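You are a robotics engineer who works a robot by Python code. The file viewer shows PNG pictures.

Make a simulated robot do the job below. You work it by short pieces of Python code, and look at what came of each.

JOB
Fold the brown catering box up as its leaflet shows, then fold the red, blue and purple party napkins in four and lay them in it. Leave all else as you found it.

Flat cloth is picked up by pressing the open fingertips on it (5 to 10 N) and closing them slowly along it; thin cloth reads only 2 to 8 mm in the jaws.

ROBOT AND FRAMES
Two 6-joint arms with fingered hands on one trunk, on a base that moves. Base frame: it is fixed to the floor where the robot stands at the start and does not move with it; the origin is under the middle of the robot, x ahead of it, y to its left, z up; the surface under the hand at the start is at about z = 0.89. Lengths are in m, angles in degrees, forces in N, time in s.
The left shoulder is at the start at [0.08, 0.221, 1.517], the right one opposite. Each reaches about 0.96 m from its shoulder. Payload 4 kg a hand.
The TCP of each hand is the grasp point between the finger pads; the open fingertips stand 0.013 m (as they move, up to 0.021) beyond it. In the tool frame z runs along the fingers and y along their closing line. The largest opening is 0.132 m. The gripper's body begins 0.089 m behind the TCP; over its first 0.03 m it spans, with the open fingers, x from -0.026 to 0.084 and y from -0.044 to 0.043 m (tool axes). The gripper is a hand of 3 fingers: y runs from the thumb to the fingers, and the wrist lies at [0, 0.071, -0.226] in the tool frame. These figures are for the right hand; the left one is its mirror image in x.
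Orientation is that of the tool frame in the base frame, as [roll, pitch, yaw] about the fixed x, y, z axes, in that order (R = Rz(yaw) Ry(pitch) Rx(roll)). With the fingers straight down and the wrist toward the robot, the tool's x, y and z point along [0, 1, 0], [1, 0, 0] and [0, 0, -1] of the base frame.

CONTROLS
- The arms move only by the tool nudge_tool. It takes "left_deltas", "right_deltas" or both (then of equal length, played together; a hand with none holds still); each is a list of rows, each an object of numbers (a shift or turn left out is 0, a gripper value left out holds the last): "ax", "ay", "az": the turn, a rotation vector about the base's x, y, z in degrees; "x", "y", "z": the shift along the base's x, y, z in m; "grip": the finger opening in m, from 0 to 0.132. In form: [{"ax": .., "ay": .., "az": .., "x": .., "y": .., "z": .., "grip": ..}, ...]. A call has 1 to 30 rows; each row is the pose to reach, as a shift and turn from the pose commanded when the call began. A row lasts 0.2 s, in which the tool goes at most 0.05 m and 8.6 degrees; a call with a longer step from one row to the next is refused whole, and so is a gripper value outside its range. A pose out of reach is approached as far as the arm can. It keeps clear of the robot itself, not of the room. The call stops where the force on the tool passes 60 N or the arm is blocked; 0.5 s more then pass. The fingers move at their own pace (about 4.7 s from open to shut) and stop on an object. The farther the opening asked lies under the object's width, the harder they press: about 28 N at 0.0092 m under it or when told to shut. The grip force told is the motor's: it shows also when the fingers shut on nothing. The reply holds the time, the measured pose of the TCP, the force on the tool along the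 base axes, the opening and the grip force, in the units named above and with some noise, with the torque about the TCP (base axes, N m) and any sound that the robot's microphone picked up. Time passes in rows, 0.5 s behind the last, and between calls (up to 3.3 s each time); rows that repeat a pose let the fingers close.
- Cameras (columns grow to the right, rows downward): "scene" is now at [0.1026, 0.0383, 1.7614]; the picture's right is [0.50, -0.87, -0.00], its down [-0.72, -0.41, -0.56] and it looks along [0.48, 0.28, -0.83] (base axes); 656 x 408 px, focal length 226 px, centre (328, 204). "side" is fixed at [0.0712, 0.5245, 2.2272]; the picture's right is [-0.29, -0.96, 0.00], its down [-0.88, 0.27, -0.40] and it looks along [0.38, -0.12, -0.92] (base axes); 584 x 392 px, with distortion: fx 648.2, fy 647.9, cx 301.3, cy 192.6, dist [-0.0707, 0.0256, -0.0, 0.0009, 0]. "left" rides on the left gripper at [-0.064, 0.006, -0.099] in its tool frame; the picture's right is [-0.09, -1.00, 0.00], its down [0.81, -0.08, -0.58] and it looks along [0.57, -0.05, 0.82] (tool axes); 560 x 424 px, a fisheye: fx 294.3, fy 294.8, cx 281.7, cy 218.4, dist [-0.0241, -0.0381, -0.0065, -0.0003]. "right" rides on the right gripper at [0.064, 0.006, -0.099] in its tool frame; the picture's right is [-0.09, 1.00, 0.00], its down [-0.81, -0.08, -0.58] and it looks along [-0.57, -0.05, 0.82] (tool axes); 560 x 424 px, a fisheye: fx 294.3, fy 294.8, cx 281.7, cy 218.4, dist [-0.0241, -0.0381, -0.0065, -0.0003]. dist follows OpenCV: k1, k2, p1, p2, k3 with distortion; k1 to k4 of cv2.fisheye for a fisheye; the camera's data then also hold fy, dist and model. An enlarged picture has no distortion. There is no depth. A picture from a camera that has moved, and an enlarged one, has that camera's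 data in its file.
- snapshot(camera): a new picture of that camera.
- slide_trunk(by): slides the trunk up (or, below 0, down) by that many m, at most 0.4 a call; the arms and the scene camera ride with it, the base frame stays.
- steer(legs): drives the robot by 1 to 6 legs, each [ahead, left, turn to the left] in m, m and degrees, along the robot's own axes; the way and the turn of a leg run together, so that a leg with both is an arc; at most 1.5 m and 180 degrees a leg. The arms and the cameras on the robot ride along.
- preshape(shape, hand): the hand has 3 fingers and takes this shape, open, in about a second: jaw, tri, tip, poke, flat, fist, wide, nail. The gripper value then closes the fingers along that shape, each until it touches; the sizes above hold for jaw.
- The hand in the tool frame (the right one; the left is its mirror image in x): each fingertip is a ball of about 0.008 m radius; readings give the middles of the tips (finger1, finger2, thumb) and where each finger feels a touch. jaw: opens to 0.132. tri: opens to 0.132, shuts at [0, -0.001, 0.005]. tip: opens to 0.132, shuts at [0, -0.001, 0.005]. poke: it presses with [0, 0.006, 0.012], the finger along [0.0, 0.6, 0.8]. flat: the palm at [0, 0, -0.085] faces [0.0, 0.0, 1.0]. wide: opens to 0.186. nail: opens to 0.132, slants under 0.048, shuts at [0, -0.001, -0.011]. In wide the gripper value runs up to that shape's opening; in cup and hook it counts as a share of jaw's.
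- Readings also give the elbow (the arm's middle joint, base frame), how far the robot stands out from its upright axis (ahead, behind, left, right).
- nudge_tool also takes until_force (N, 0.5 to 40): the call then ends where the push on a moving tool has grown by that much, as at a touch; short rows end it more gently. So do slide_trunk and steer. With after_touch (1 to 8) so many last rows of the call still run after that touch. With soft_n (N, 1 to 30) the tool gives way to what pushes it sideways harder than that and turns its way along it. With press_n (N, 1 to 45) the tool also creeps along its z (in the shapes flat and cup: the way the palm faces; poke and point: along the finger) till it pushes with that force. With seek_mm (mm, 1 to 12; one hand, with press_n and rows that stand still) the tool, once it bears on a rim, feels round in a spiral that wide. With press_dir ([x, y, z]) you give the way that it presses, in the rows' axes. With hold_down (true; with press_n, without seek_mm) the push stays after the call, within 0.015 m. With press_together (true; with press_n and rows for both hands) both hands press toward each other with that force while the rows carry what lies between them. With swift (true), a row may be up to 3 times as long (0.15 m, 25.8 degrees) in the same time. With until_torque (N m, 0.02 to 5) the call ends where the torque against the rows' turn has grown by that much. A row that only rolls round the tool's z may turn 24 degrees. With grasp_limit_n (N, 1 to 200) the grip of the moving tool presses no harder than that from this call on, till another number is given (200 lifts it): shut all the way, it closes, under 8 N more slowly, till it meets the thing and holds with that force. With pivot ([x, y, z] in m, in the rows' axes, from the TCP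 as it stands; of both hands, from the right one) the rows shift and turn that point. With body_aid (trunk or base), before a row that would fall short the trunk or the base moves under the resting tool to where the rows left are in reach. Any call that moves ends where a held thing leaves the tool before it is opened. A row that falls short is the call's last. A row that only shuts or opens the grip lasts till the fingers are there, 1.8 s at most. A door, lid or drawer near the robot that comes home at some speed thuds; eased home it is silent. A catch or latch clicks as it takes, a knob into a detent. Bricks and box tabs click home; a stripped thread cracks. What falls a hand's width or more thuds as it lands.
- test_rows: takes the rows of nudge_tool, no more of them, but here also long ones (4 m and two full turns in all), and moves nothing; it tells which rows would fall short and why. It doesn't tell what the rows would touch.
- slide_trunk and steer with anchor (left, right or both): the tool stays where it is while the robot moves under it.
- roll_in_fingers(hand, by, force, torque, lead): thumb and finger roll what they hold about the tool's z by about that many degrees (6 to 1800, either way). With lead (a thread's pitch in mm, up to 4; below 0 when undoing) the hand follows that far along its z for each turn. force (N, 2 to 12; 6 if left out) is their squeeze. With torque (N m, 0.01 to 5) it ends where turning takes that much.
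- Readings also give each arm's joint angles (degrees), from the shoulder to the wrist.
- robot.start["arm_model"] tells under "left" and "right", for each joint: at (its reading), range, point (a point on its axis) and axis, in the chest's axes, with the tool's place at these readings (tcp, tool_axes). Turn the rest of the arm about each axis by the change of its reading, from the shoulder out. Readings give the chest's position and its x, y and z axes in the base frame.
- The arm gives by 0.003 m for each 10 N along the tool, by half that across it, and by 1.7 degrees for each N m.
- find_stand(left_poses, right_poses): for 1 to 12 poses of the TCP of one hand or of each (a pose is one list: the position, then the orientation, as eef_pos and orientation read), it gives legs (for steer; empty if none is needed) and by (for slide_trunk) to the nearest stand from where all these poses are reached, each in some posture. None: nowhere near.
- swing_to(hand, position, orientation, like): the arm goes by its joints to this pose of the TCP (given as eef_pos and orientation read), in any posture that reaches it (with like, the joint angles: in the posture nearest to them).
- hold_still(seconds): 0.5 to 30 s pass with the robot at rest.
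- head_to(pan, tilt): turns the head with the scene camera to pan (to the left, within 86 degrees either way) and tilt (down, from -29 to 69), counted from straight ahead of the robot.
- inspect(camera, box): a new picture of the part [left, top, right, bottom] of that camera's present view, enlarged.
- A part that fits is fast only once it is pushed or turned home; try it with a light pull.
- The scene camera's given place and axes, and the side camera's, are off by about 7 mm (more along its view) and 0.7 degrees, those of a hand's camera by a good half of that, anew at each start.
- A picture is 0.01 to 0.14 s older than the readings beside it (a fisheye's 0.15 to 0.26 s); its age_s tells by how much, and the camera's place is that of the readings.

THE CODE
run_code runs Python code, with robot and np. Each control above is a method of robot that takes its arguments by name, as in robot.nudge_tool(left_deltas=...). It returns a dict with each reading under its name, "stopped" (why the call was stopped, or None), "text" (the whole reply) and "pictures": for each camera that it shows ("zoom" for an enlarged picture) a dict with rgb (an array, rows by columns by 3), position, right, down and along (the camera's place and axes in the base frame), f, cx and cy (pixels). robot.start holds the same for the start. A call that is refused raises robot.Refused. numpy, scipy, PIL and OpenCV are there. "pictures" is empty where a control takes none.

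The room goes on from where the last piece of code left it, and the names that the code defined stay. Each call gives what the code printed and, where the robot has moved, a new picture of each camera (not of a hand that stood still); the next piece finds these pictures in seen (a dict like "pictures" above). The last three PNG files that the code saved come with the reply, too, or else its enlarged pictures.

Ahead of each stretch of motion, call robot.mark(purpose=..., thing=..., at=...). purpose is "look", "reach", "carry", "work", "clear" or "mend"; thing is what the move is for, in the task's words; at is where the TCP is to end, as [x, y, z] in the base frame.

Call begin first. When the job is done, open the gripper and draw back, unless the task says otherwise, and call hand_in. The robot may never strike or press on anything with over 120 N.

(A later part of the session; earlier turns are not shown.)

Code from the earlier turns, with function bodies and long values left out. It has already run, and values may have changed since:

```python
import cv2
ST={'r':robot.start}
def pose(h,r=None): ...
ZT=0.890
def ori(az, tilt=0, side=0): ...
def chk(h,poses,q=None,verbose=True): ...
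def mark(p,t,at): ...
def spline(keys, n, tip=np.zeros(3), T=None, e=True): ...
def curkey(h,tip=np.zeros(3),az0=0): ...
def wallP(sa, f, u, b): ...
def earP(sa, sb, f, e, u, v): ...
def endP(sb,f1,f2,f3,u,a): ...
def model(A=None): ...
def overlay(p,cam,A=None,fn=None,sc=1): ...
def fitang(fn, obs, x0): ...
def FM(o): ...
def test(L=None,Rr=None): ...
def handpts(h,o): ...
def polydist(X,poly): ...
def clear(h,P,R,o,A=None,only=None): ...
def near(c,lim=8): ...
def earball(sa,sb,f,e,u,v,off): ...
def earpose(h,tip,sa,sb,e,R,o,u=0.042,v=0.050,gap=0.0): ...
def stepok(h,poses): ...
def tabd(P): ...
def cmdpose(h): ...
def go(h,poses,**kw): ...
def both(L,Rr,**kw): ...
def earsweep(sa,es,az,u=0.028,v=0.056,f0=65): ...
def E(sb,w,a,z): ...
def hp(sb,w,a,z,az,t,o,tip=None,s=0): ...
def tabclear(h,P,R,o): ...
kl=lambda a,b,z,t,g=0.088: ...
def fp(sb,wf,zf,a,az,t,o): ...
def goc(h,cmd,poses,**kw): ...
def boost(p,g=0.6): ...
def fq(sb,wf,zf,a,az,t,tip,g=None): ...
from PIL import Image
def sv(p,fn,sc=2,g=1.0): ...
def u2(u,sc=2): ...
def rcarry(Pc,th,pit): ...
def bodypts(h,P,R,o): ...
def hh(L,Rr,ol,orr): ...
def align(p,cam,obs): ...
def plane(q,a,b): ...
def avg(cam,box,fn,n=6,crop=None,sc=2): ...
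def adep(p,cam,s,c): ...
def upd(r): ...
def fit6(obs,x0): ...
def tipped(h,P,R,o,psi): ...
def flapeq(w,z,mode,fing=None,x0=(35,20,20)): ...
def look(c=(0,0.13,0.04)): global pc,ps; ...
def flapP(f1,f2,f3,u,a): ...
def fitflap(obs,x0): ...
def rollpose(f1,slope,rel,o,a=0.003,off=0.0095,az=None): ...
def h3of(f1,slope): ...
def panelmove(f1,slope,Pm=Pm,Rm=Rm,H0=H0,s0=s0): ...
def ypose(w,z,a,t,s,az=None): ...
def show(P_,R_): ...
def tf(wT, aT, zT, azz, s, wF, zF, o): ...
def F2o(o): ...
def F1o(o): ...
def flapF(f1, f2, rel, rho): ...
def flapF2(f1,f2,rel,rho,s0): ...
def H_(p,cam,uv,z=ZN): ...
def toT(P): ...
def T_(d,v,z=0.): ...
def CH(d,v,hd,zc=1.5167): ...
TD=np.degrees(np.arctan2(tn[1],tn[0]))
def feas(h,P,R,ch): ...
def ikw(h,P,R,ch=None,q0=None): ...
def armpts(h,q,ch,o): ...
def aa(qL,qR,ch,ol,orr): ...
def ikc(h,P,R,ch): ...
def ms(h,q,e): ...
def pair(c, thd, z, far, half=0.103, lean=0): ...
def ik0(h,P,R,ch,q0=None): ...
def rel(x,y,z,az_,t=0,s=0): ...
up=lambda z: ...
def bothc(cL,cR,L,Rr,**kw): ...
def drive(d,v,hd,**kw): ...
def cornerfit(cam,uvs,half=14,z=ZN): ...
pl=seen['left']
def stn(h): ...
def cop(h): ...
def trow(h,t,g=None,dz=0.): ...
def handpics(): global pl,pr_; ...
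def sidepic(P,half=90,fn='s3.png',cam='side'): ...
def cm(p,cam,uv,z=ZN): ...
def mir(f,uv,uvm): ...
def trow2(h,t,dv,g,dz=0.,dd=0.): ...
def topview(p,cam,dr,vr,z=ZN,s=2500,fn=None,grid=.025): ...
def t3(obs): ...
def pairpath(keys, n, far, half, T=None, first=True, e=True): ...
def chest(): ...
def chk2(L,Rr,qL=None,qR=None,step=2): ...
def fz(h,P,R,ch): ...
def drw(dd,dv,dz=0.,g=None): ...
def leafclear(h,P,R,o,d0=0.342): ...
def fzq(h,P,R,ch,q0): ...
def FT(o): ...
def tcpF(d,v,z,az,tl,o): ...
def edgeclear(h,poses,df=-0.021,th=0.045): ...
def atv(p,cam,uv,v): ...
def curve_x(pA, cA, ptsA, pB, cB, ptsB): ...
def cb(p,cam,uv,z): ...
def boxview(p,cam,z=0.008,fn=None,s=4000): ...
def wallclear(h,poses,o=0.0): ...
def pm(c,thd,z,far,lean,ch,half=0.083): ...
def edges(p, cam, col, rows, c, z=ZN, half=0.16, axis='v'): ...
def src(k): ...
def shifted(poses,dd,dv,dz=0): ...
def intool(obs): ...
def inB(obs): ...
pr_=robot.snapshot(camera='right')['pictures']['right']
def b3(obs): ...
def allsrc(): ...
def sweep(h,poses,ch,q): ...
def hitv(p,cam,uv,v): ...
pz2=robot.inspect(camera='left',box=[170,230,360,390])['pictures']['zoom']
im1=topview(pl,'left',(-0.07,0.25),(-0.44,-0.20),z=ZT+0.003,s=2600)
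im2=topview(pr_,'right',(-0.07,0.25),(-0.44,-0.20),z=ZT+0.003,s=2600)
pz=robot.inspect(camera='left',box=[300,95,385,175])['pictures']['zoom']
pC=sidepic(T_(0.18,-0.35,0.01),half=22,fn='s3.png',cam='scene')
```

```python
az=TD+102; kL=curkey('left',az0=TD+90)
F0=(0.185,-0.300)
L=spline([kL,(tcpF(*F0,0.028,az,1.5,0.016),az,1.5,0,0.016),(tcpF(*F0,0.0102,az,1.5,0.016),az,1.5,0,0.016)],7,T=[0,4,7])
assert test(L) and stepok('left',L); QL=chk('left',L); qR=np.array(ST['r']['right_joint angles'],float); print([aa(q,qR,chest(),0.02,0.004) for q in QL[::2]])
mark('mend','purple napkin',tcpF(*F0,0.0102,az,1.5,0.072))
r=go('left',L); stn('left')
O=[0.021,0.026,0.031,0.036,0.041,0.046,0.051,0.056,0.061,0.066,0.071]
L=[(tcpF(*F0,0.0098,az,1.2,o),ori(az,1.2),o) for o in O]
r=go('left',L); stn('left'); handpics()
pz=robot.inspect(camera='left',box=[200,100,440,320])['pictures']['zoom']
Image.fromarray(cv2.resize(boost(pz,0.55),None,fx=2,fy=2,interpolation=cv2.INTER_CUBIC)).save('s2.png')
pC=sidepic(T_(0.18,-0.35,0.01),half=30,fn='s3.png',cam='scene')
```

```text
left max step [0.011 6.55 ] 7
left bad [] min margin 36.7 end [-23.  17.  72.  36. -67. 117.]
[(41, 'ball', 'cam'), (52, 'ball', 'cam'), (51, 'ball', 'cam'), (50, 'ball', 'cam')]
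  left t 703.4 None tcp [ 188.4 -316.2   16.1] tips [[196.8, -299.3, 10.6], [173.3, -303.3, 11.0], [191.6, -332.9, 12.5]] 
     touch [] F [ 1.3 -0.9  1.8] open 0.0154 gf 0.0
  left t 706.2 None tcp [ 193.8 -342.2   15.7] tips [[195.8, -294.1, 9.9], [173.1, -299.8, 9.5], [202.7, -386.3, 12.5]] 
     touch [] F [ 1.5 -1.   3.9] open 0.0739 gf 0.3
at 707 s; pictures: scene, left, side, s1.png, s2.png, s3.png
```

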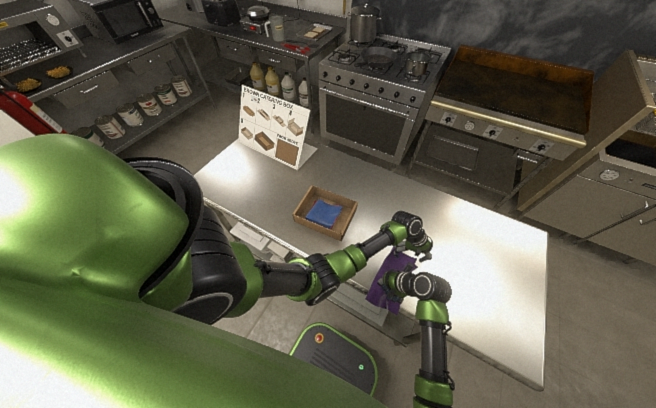

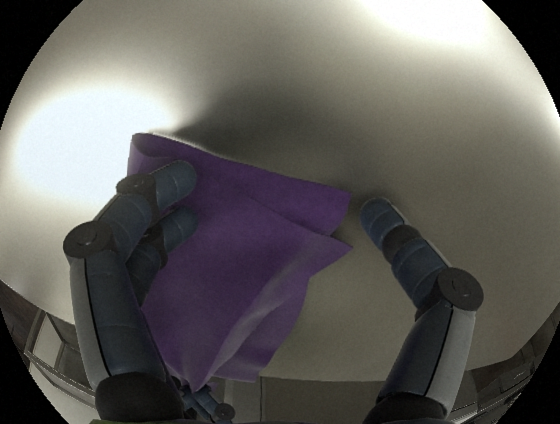

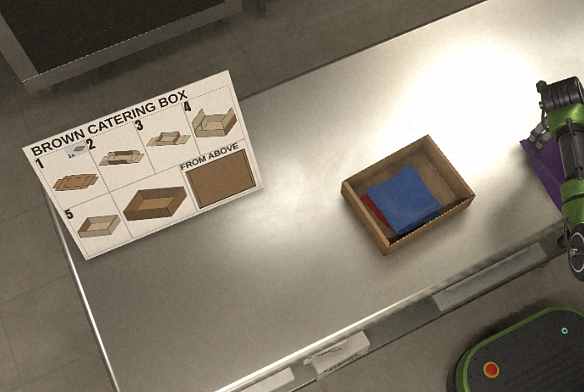

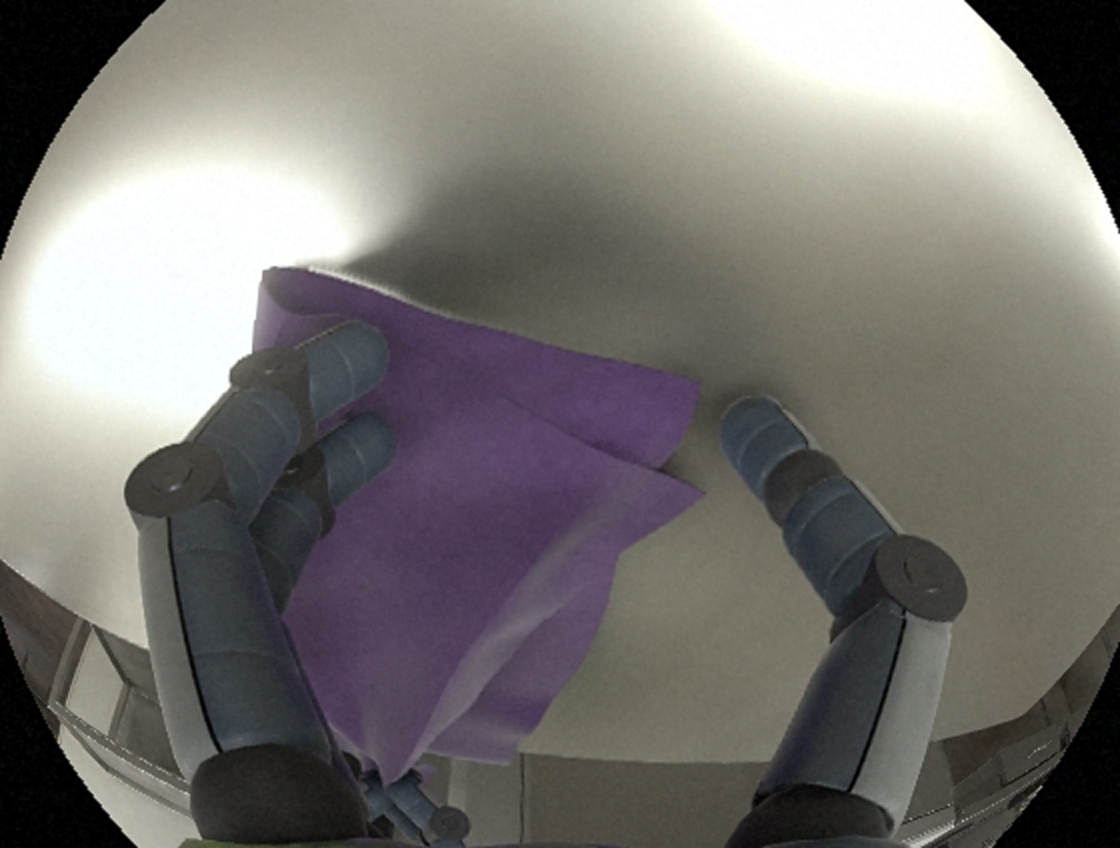

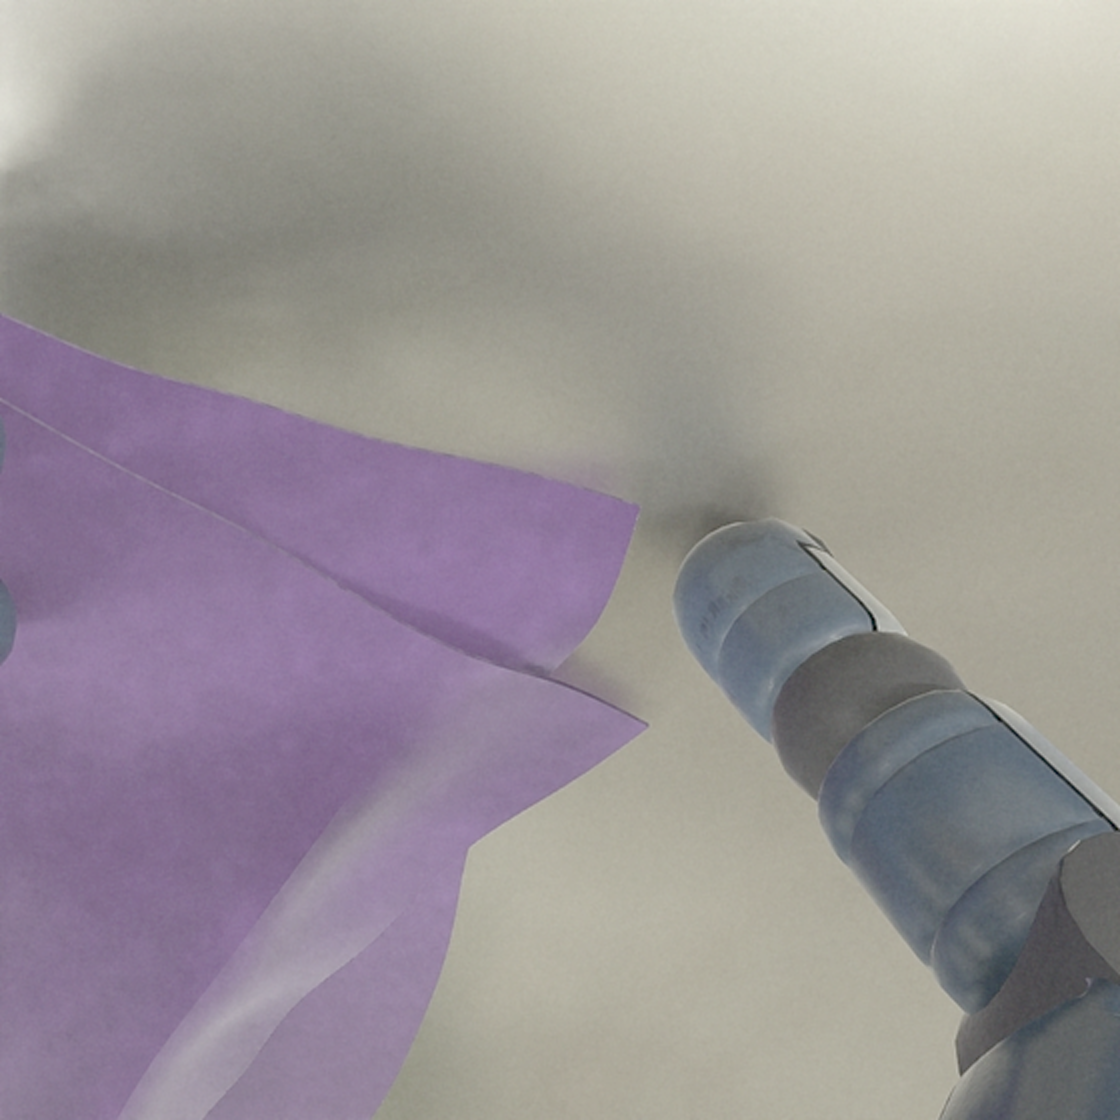

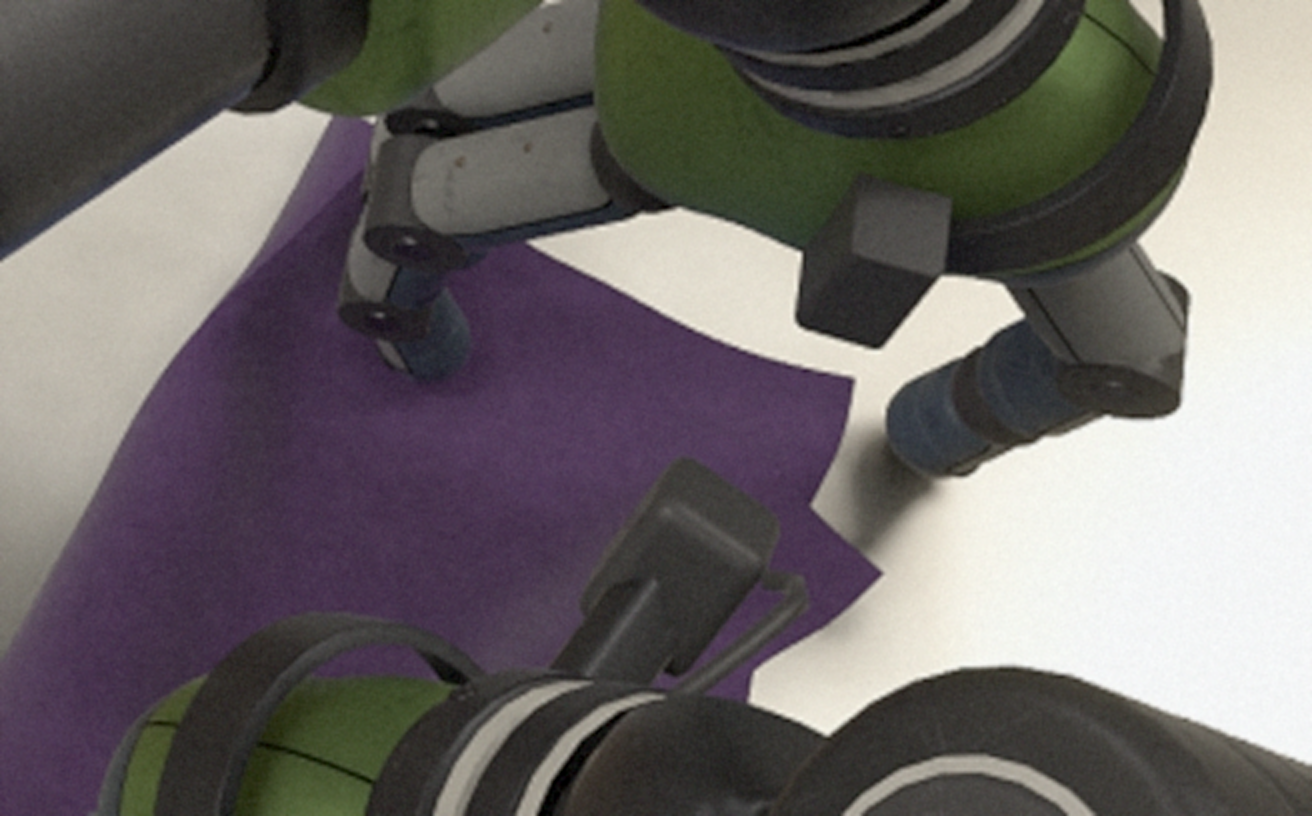

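```python
pC=sidepic(T_(0.0,-0.32,0.0),half=32,fn='s3.png',cam='scene')
for e in edges(pr_,'right','purple',[-0.01,0.0,0.02,0.04,0.06,0.08,0.1],-0.32,half=0.1,z=ZT+0.003): print('R',[float(x) for x in e])
pz=robot.inspect(camera='right',box=[130,20,410,300])['pictures']['zoom']
Image.fromarray(cv2.resize(boost(pz,0.55),None,fx=2,fy=2,interpolation=cv2.INTER_CUBIC)).save('s1.png')
pz2=robot.inspect(camera='left',box=[130,290,310,424])['pictures']['zoom']
Image.fromarray(cv2.resize(boost(pz2,0.55),None,fx=2,fy=2,interpolation=cv2.INTER_CUBIC)).save('s2.png')
```

```text
R [-10.0, -377.4, -322.4, -349.9, 55.0]
R [0.0, -377.0, -261.2, -319.1, 115.8]
R [20.0, -376.0, -261.6, -318.8, 114.4]
R [40.0, -377.4, -261.8, -319.6, 115.6]
R [60.0, -378.8, -267.8, -323.3, 111.0]
R [80.0, -381.0, -260.6, -320.8, 120.4]
R [100.0, -368.0, -259.6, -313.8, 108.4]
at 707 s; pictures: s3.png, s1.png, s2.png
```

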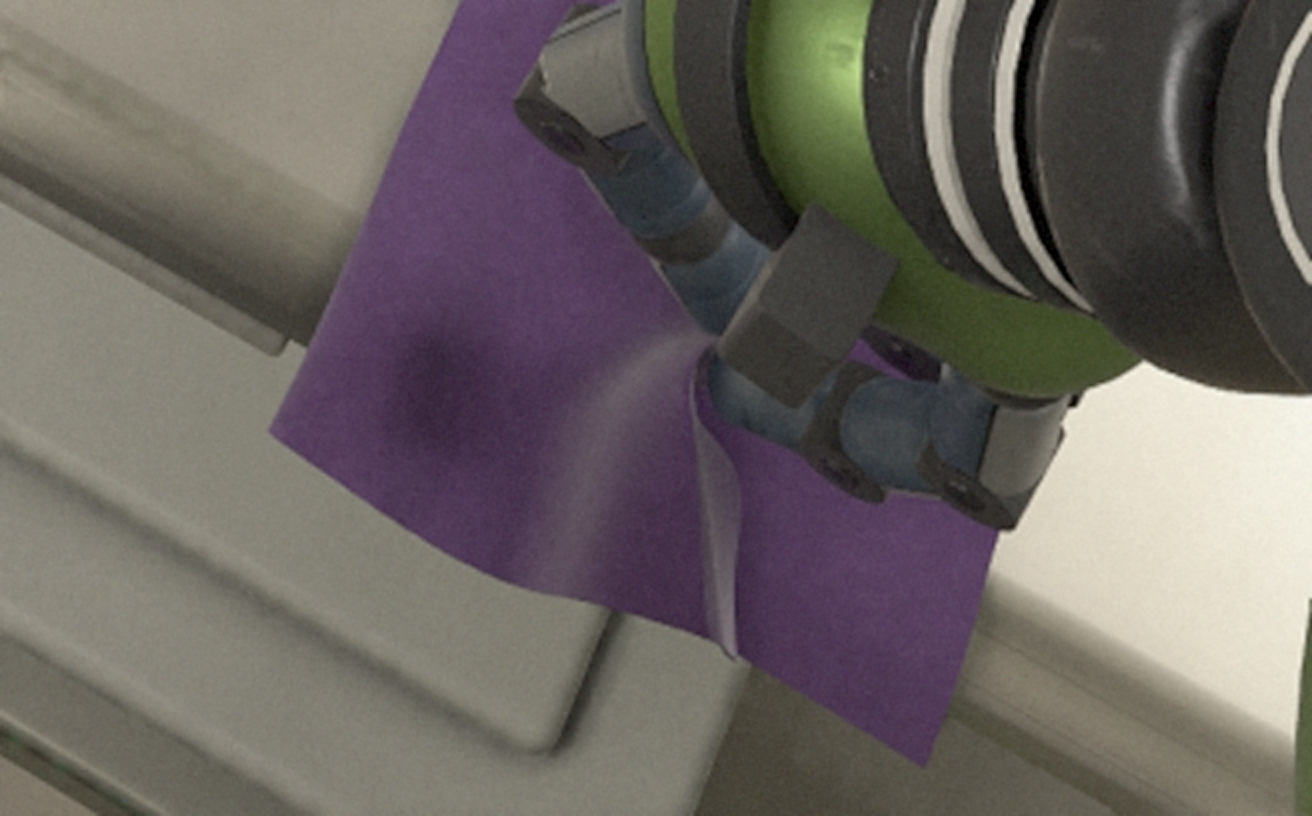

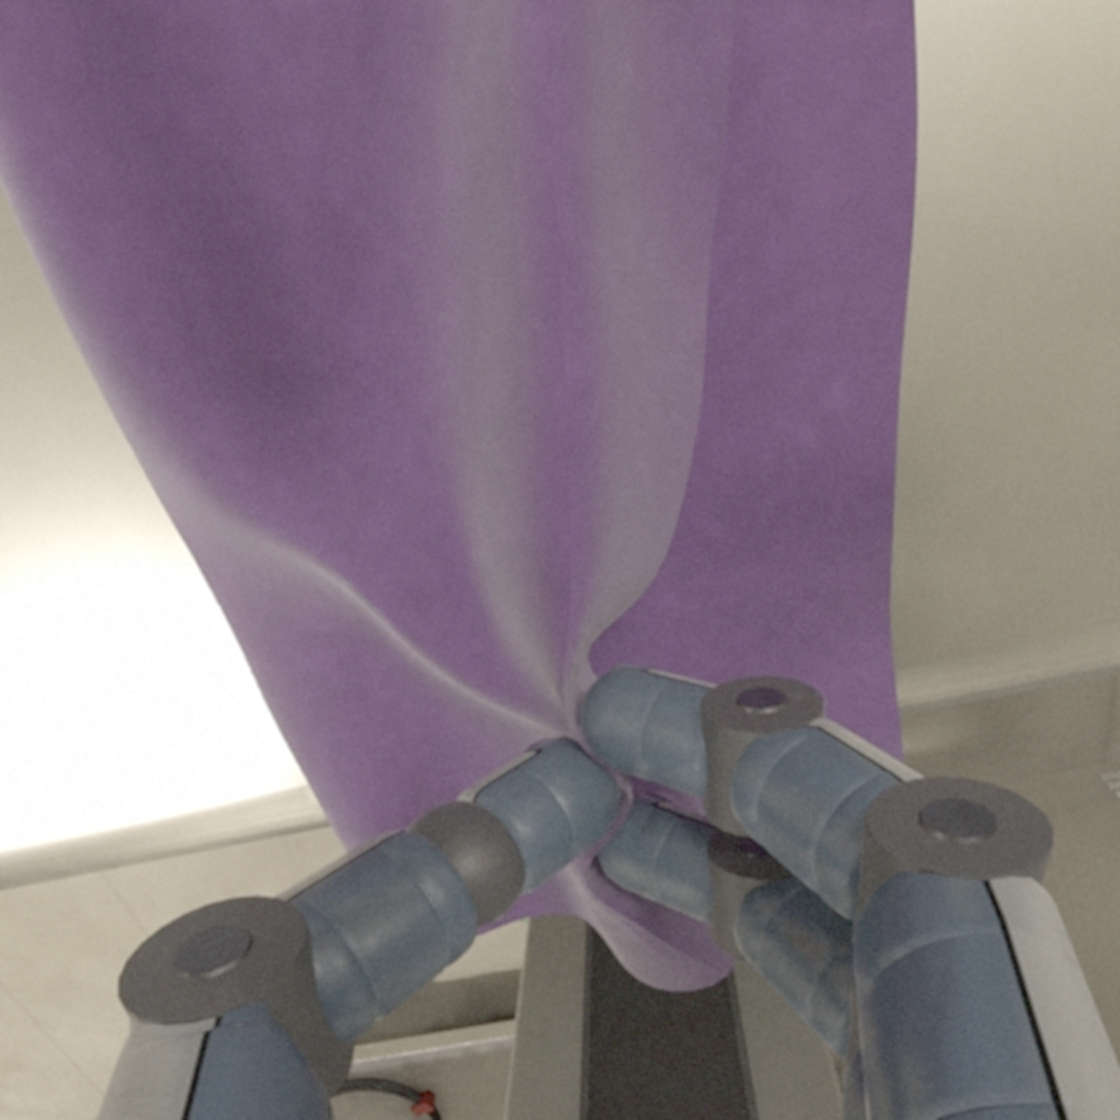

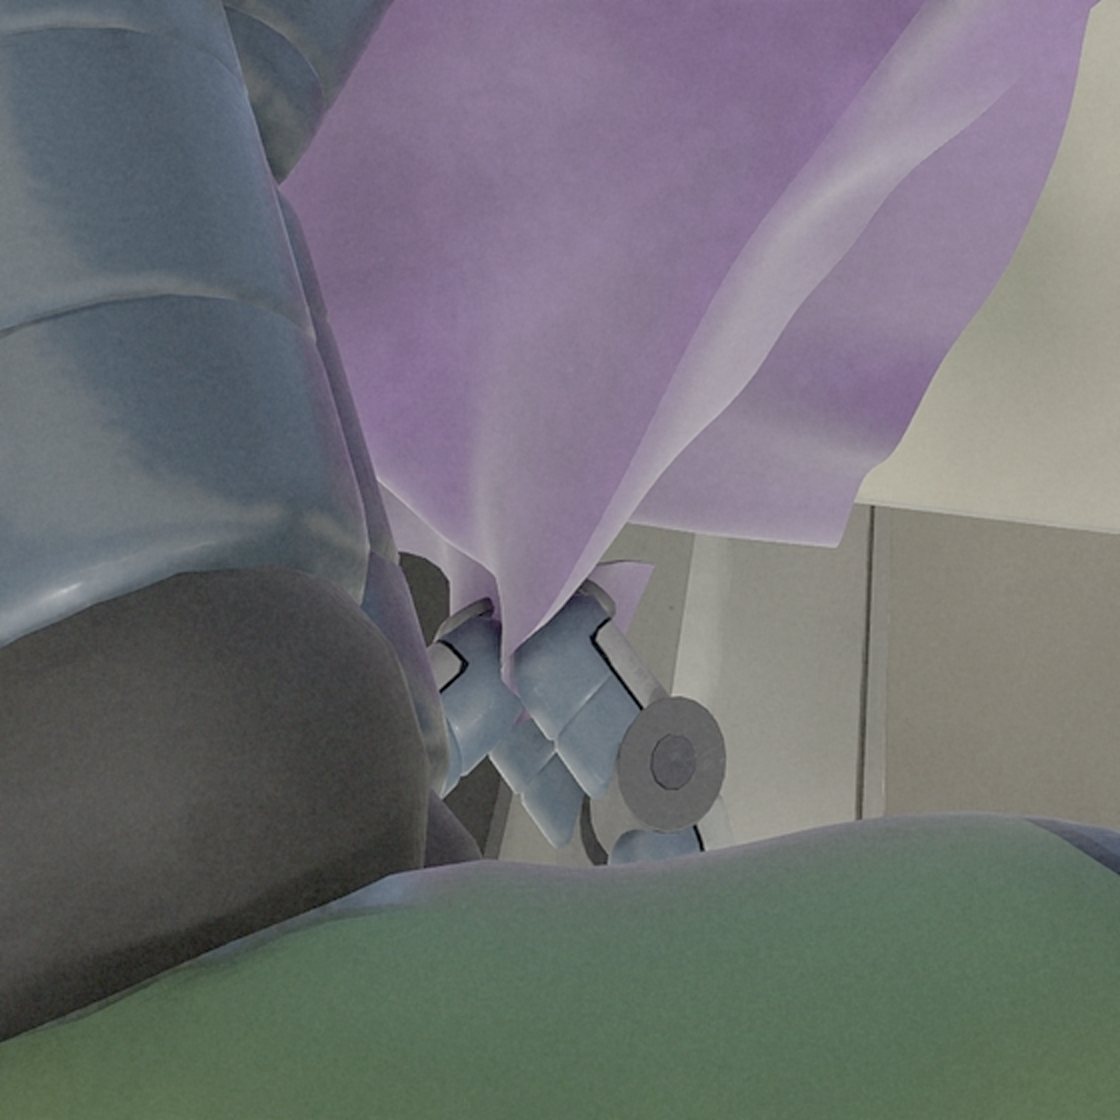

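```python
kR=curkey('right',az0=TD-90)
Rr=spline([kR,(T_(0.028,-0.334,0.039),TD-92,-2,0,None),(T_(0.034,-0.345,0.030),TD-89,-4,0,None),(T_(0.034,-0.346,0.024),TD-89,-5,0,None)],9,T=[0,4,7,9])
assert test(None,Rr); QR=chk('right',Rr); qL=np.array(ST['r']['left_joint angles'],float); c=[aa(qL,q,chest(),0.074,0.004) for q in QR[::2]]; print(c)
assert min(c)[0]>15
mark('mend','purple napkin',Rr[-1][0])
r=go('right',Rr); stn('right'); stn('left'); handpics()
pC=sidepic(T_(0.0,-0.32,0.0),half=32,fn='s3.png',cam='scene')
```

```text
right bad [] min margin 27.8 end [-17.  -8. 105.  34. -86. 107.]
[(40, 'ball', 'cam'), (33, 'ball', 'cam'), (28, 'ball', 'cam'), (27, 'ball', 'cam'), (29, 'ball', 'cam')]
  right t 708.8 None tcp [  33.8 -345.6   24.6] tips [[46.5, -351.9, 20.7], [22.0, -352.2, 21.2], [34.3, -339.5, 21.3]] 
     touch [] F [ 0.7 -0.2  0.1] open 0.0023 gf 10.1
  left t 708.8 None tcp [ 193.9 -342.3   15.9] tips [[196.7, -298.4, 10.4], [173.3, -303.1, 9.5], [202.8, -386.4, 12.7]] 
     touch [] F [ 1.  -1.5  4.4] open 0.0708 gf 0.1
at 709 s; pictures: scene, right, side, s1.png, s2.png, s3.png
```

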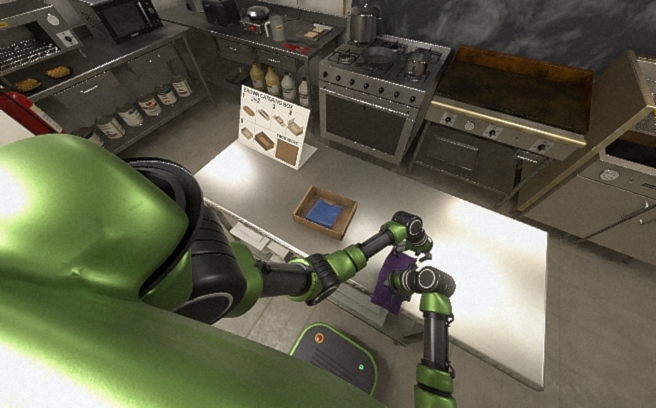

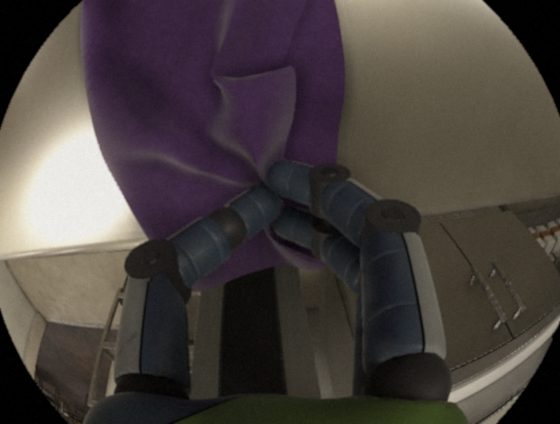

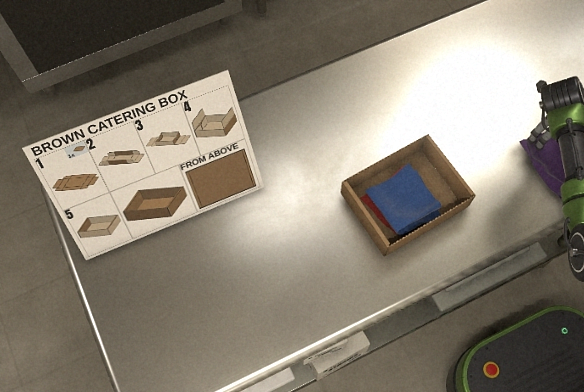

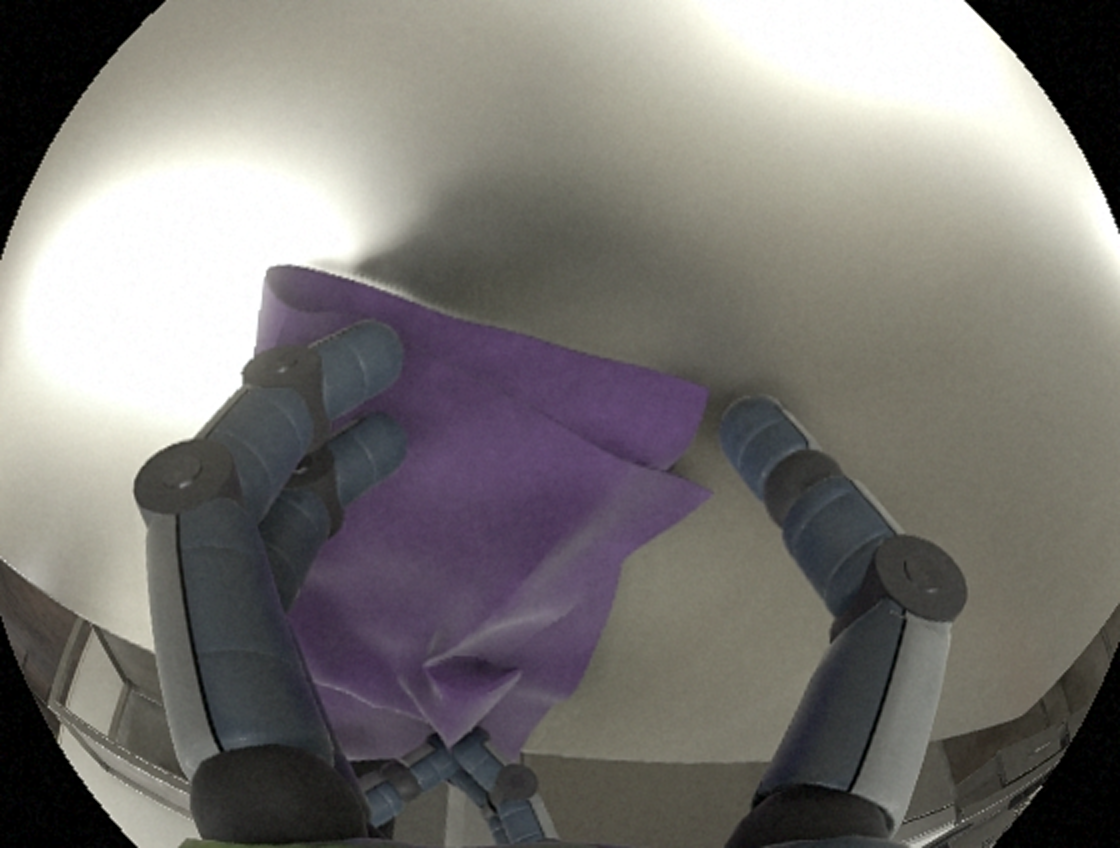

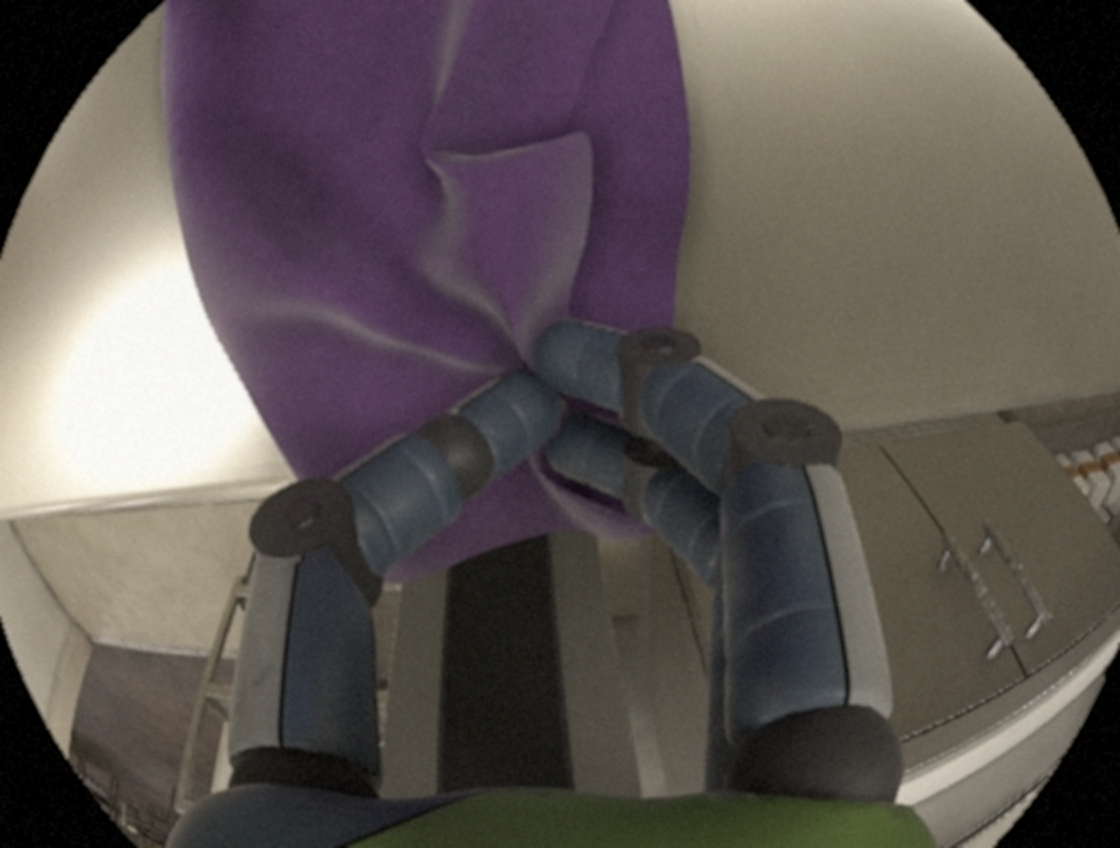

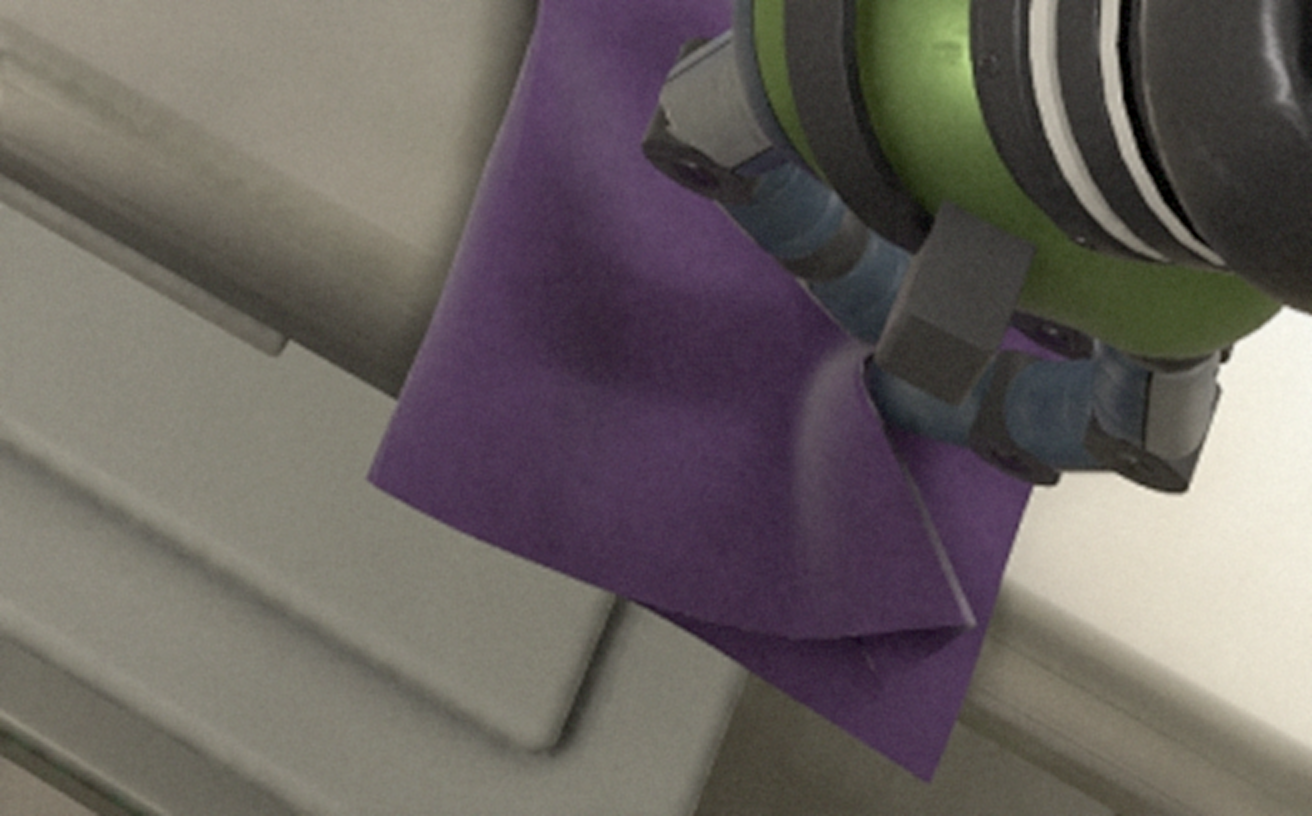

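```python
for nm,uv in (('pleat end',(973,625)),('bottom near',(931,783)),('fold near',(368,480)),('edge cross',(632,600))): print(nm,[(z,cm(pC,'scene',uv,ZT+z).tolist()) for z in (0.02,0.01,0,-0.01,-0.02)])
pz=robot.inspect(camera='right',box=[70,0,410,320])['pictures']['zoom']
Image.fromarray(cv2.resize(boost(pz,0.55),None,fx=2,fy=2,interpolation=cv2.INTER_CUBIC)).save('s1.png')
print('fold',[cm(pr_,'right',uv,ZT+0.009).tolist() for uv in ((165,20),(172,180),(205,310),(250,400),(295,475))])
print('hem',[cm(pr_,'right',uv,ZT+0.002).tolist() for uv in ((672,20),(690,150),(676,300))])
pC2=sidepic(T_(-0.015,-0.36,0.0),half=16,fn='s3.png',cam='scene')
topview(pr_,'right',(-0.07,0.16),(-0.42,-0.22),z=ZT+0.006,s=4000,fn='s2.png');
```

```text
pleat end [(0.02, [-9.8, -373.6]), (0.01, [-6.9, -375.3]), (0, [-4.0, -376.9]), (-0.01, [-1.1, -378.5]), (-0.02, [1.8, -380.2])]
bottom near [(0.02, [-36.6, -376.1]), (0.01, [-34.0, -377.7]), (0, [-31.4, -379.4]), (-0.01, [-28.9, -381.1]), (-0.02, [-26.3, -382.7])]
fold near [(0.02, [-40.5, -274.8]), (0.01, [-37.9, -275.2]), (0, [-35.4, -275.7]), (-0.01, [-32.9, -276.2]), (-0.02, [-30.3, -276.7])]
edge cross [(0.02, [-35.4, -321.8]), (0.01, [-32.8, -322.8]), (0, [-30.2, -323.9]), (-0.01, [-27.6, -324.9]), (-0.02, [-25.0, -325.9])]
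fold [[146.8, -265.2], [99.6, -264.6], [64.5, -265.2], [37.5, -269.6], [12.2, -274.5]]
hem [[116.2, -381.8], [84.4, -384.3], [47.0, -380.6]]
at 709 s; pictures: s1.png, s3.png, s2.png
```

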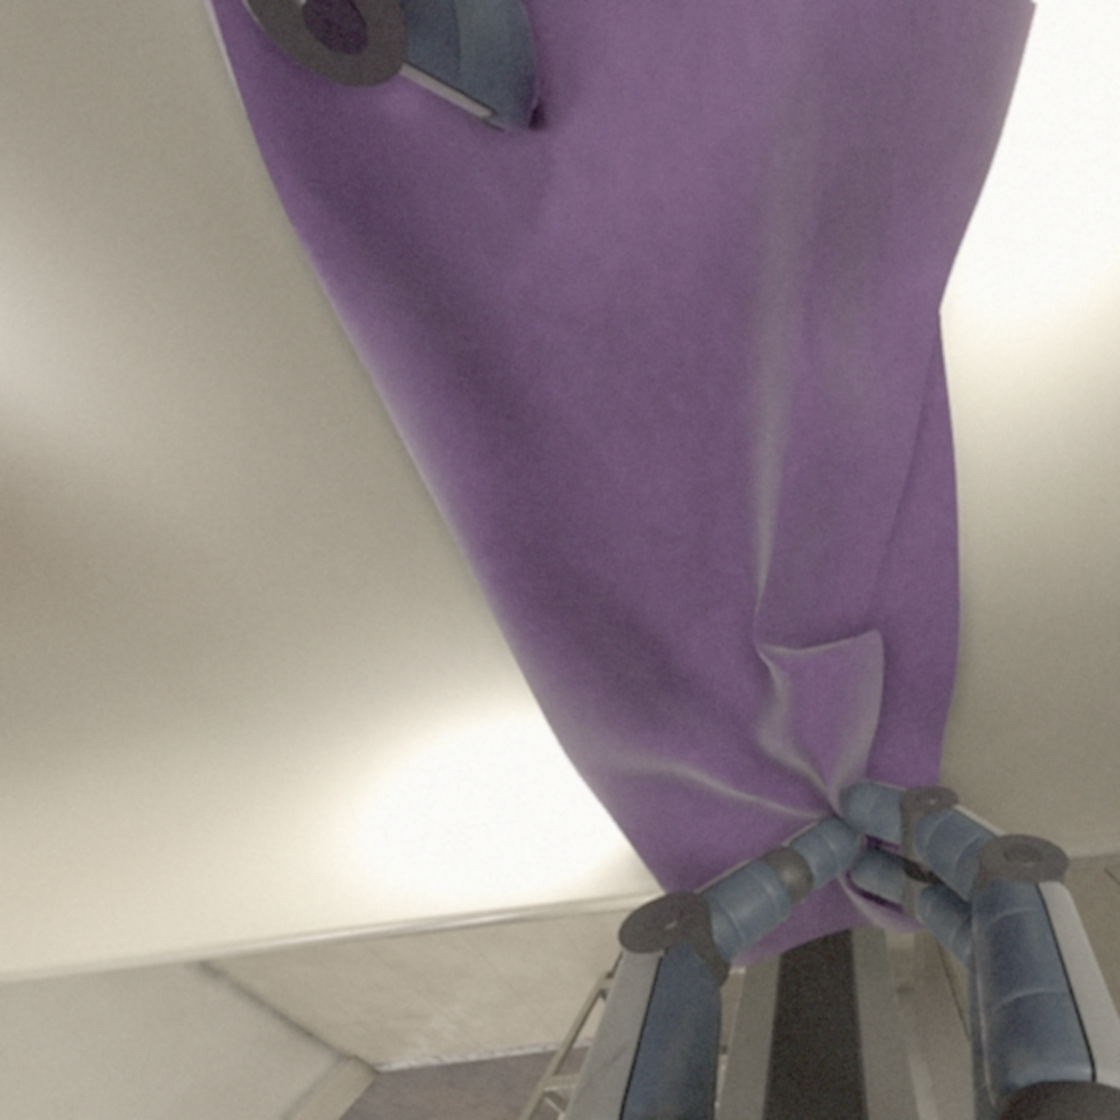

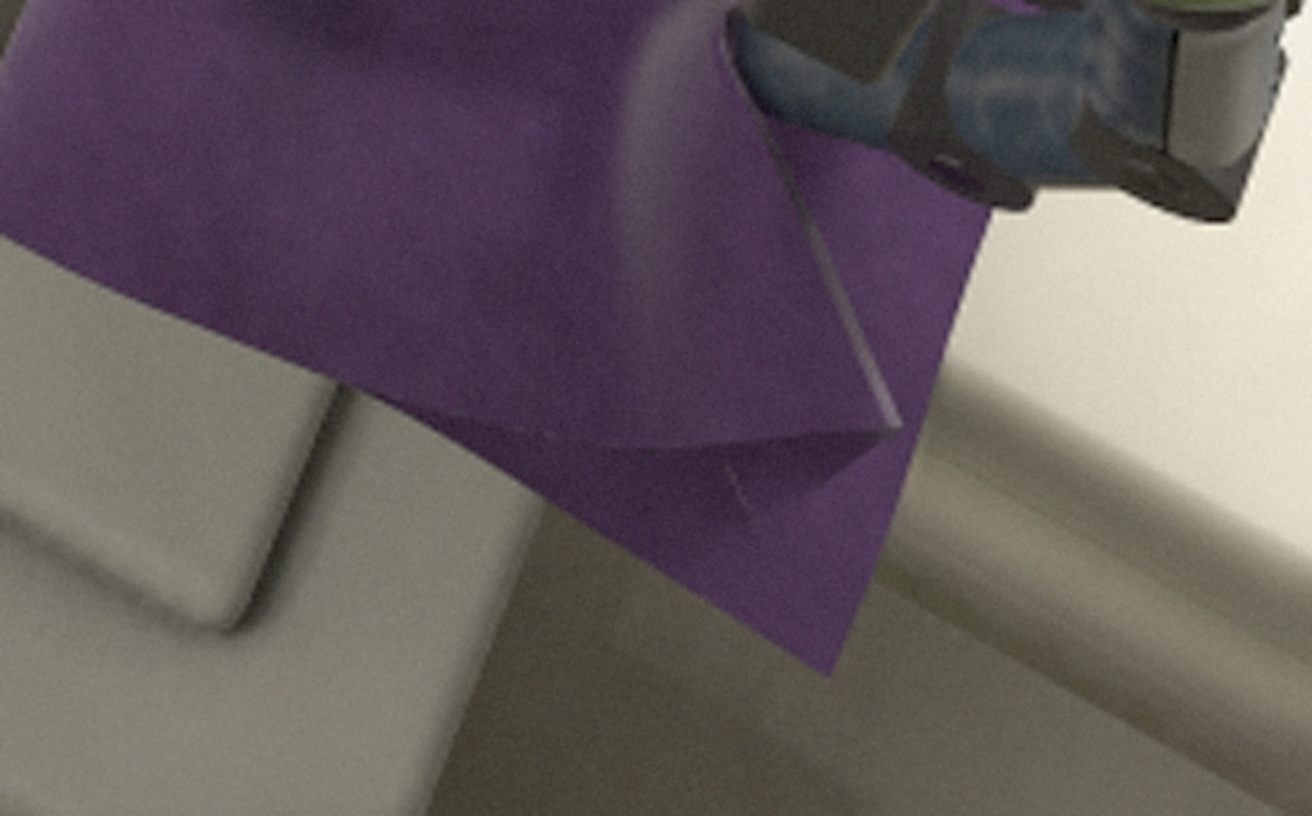

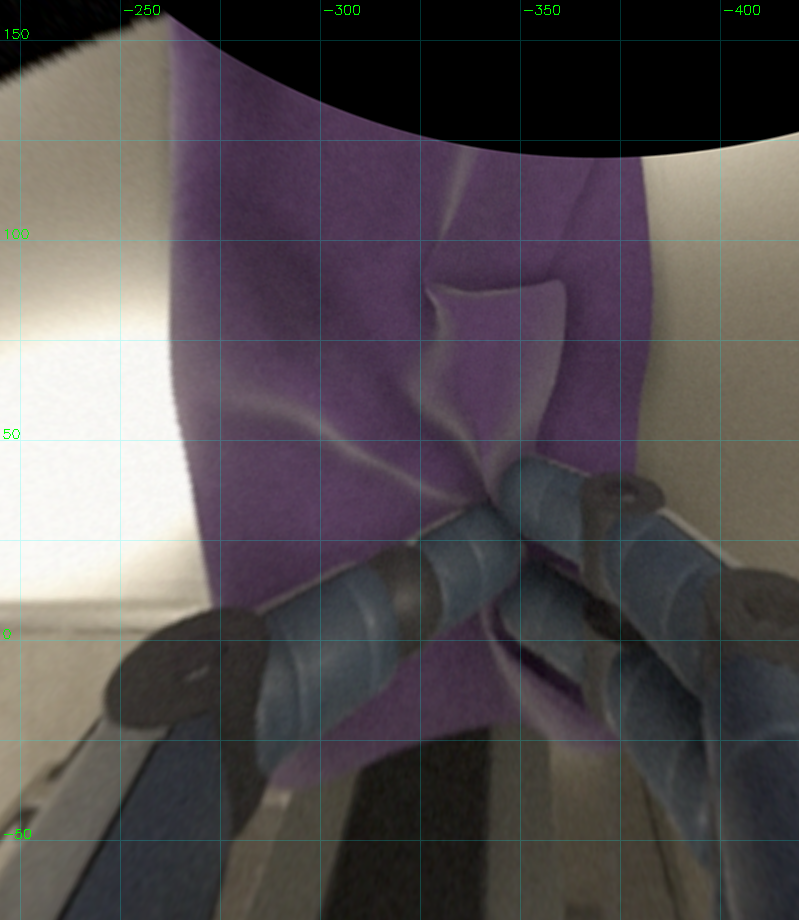

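```python
kR=curkey('right',az0=TD-90)
Rr=spline([kR,(T_(0.031,-0.342,0.025),TD-92,-8,0,None),(T_(0.029,-0.338,0.021),TD-93,-10,0,None),(T_(0.029,-0.338,0.023),TD-93,-10,0,0.03),(T_(0.027,-0.334,0.04),TD-95,-6,0,0.04),(T_(0.022,-0.325,0.085),TD-100,0,0,0.05)],13,T=[0,2,4,8,10.5,13],e=False)
kL=curkey('left',az0=TD+100)
L=[(kL[0],pose('left')[1],None)]*8+spline([kL,(kL[0]+up(0.012),kL[1],1,0,None),(T_(0.2,-0.325,0.075),TD+98,1,0,None)],5,T=[0,1.7,5],e=False)
assert test(L,Rr) and stepok('left',L) and stepok('right',Rr); QL,QR=chk2(L,Rr)
mark('mend','purple napkin',Rr[-1][0])
r=both(L,Rr); stn('right'); stn('left'); handpics()
pC=sidepic(T_(0.0,-0.32,0.0),half=32,fn='s3.png',cam='scene')
```

```text
left max step [0.02  1.808] 13
right max step [0.023 3.597] 13
left bad [] min margin 38.7 end [-23.  20.  78.  35. -76. 119.]
right bad [] min margin 29.6 end [-19. -11. 117.  35. -85. 122.]
[(33, 'ball', 'cam'), (36, 'ball', 'cam'), (37, 'ball', 'cam'), (36, 'ball', 'cam'), (38, 'ball', 'cam'), (43, 'ball', 'cam'), (56, 'ball', 'cam')]
  right t 712.9 None tcp [  22.1 -325.3   84.4] tips [[28.5, -357.6, 80.2], [3.6, -355.3, 79.1], [27.9, -291.6, 80.3]] 
     touch [] F [ 0.2 -0.3 -1.2] open 0.0499 gf 0.0
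  left t 712.9 None tcp [ 200.5 -324.3   74.8] tips [[206.2, -280.7, 68.9], [182.5, -283.9, 68.2], [206.5, -368.9, 71.9]] 
     touch [] F [ 1.2 -0.6  1.4] open 0.0708 gf 0.0
at 713 s; pictures: scene, right, left, side, s1.png, s2.png, s3.png
```

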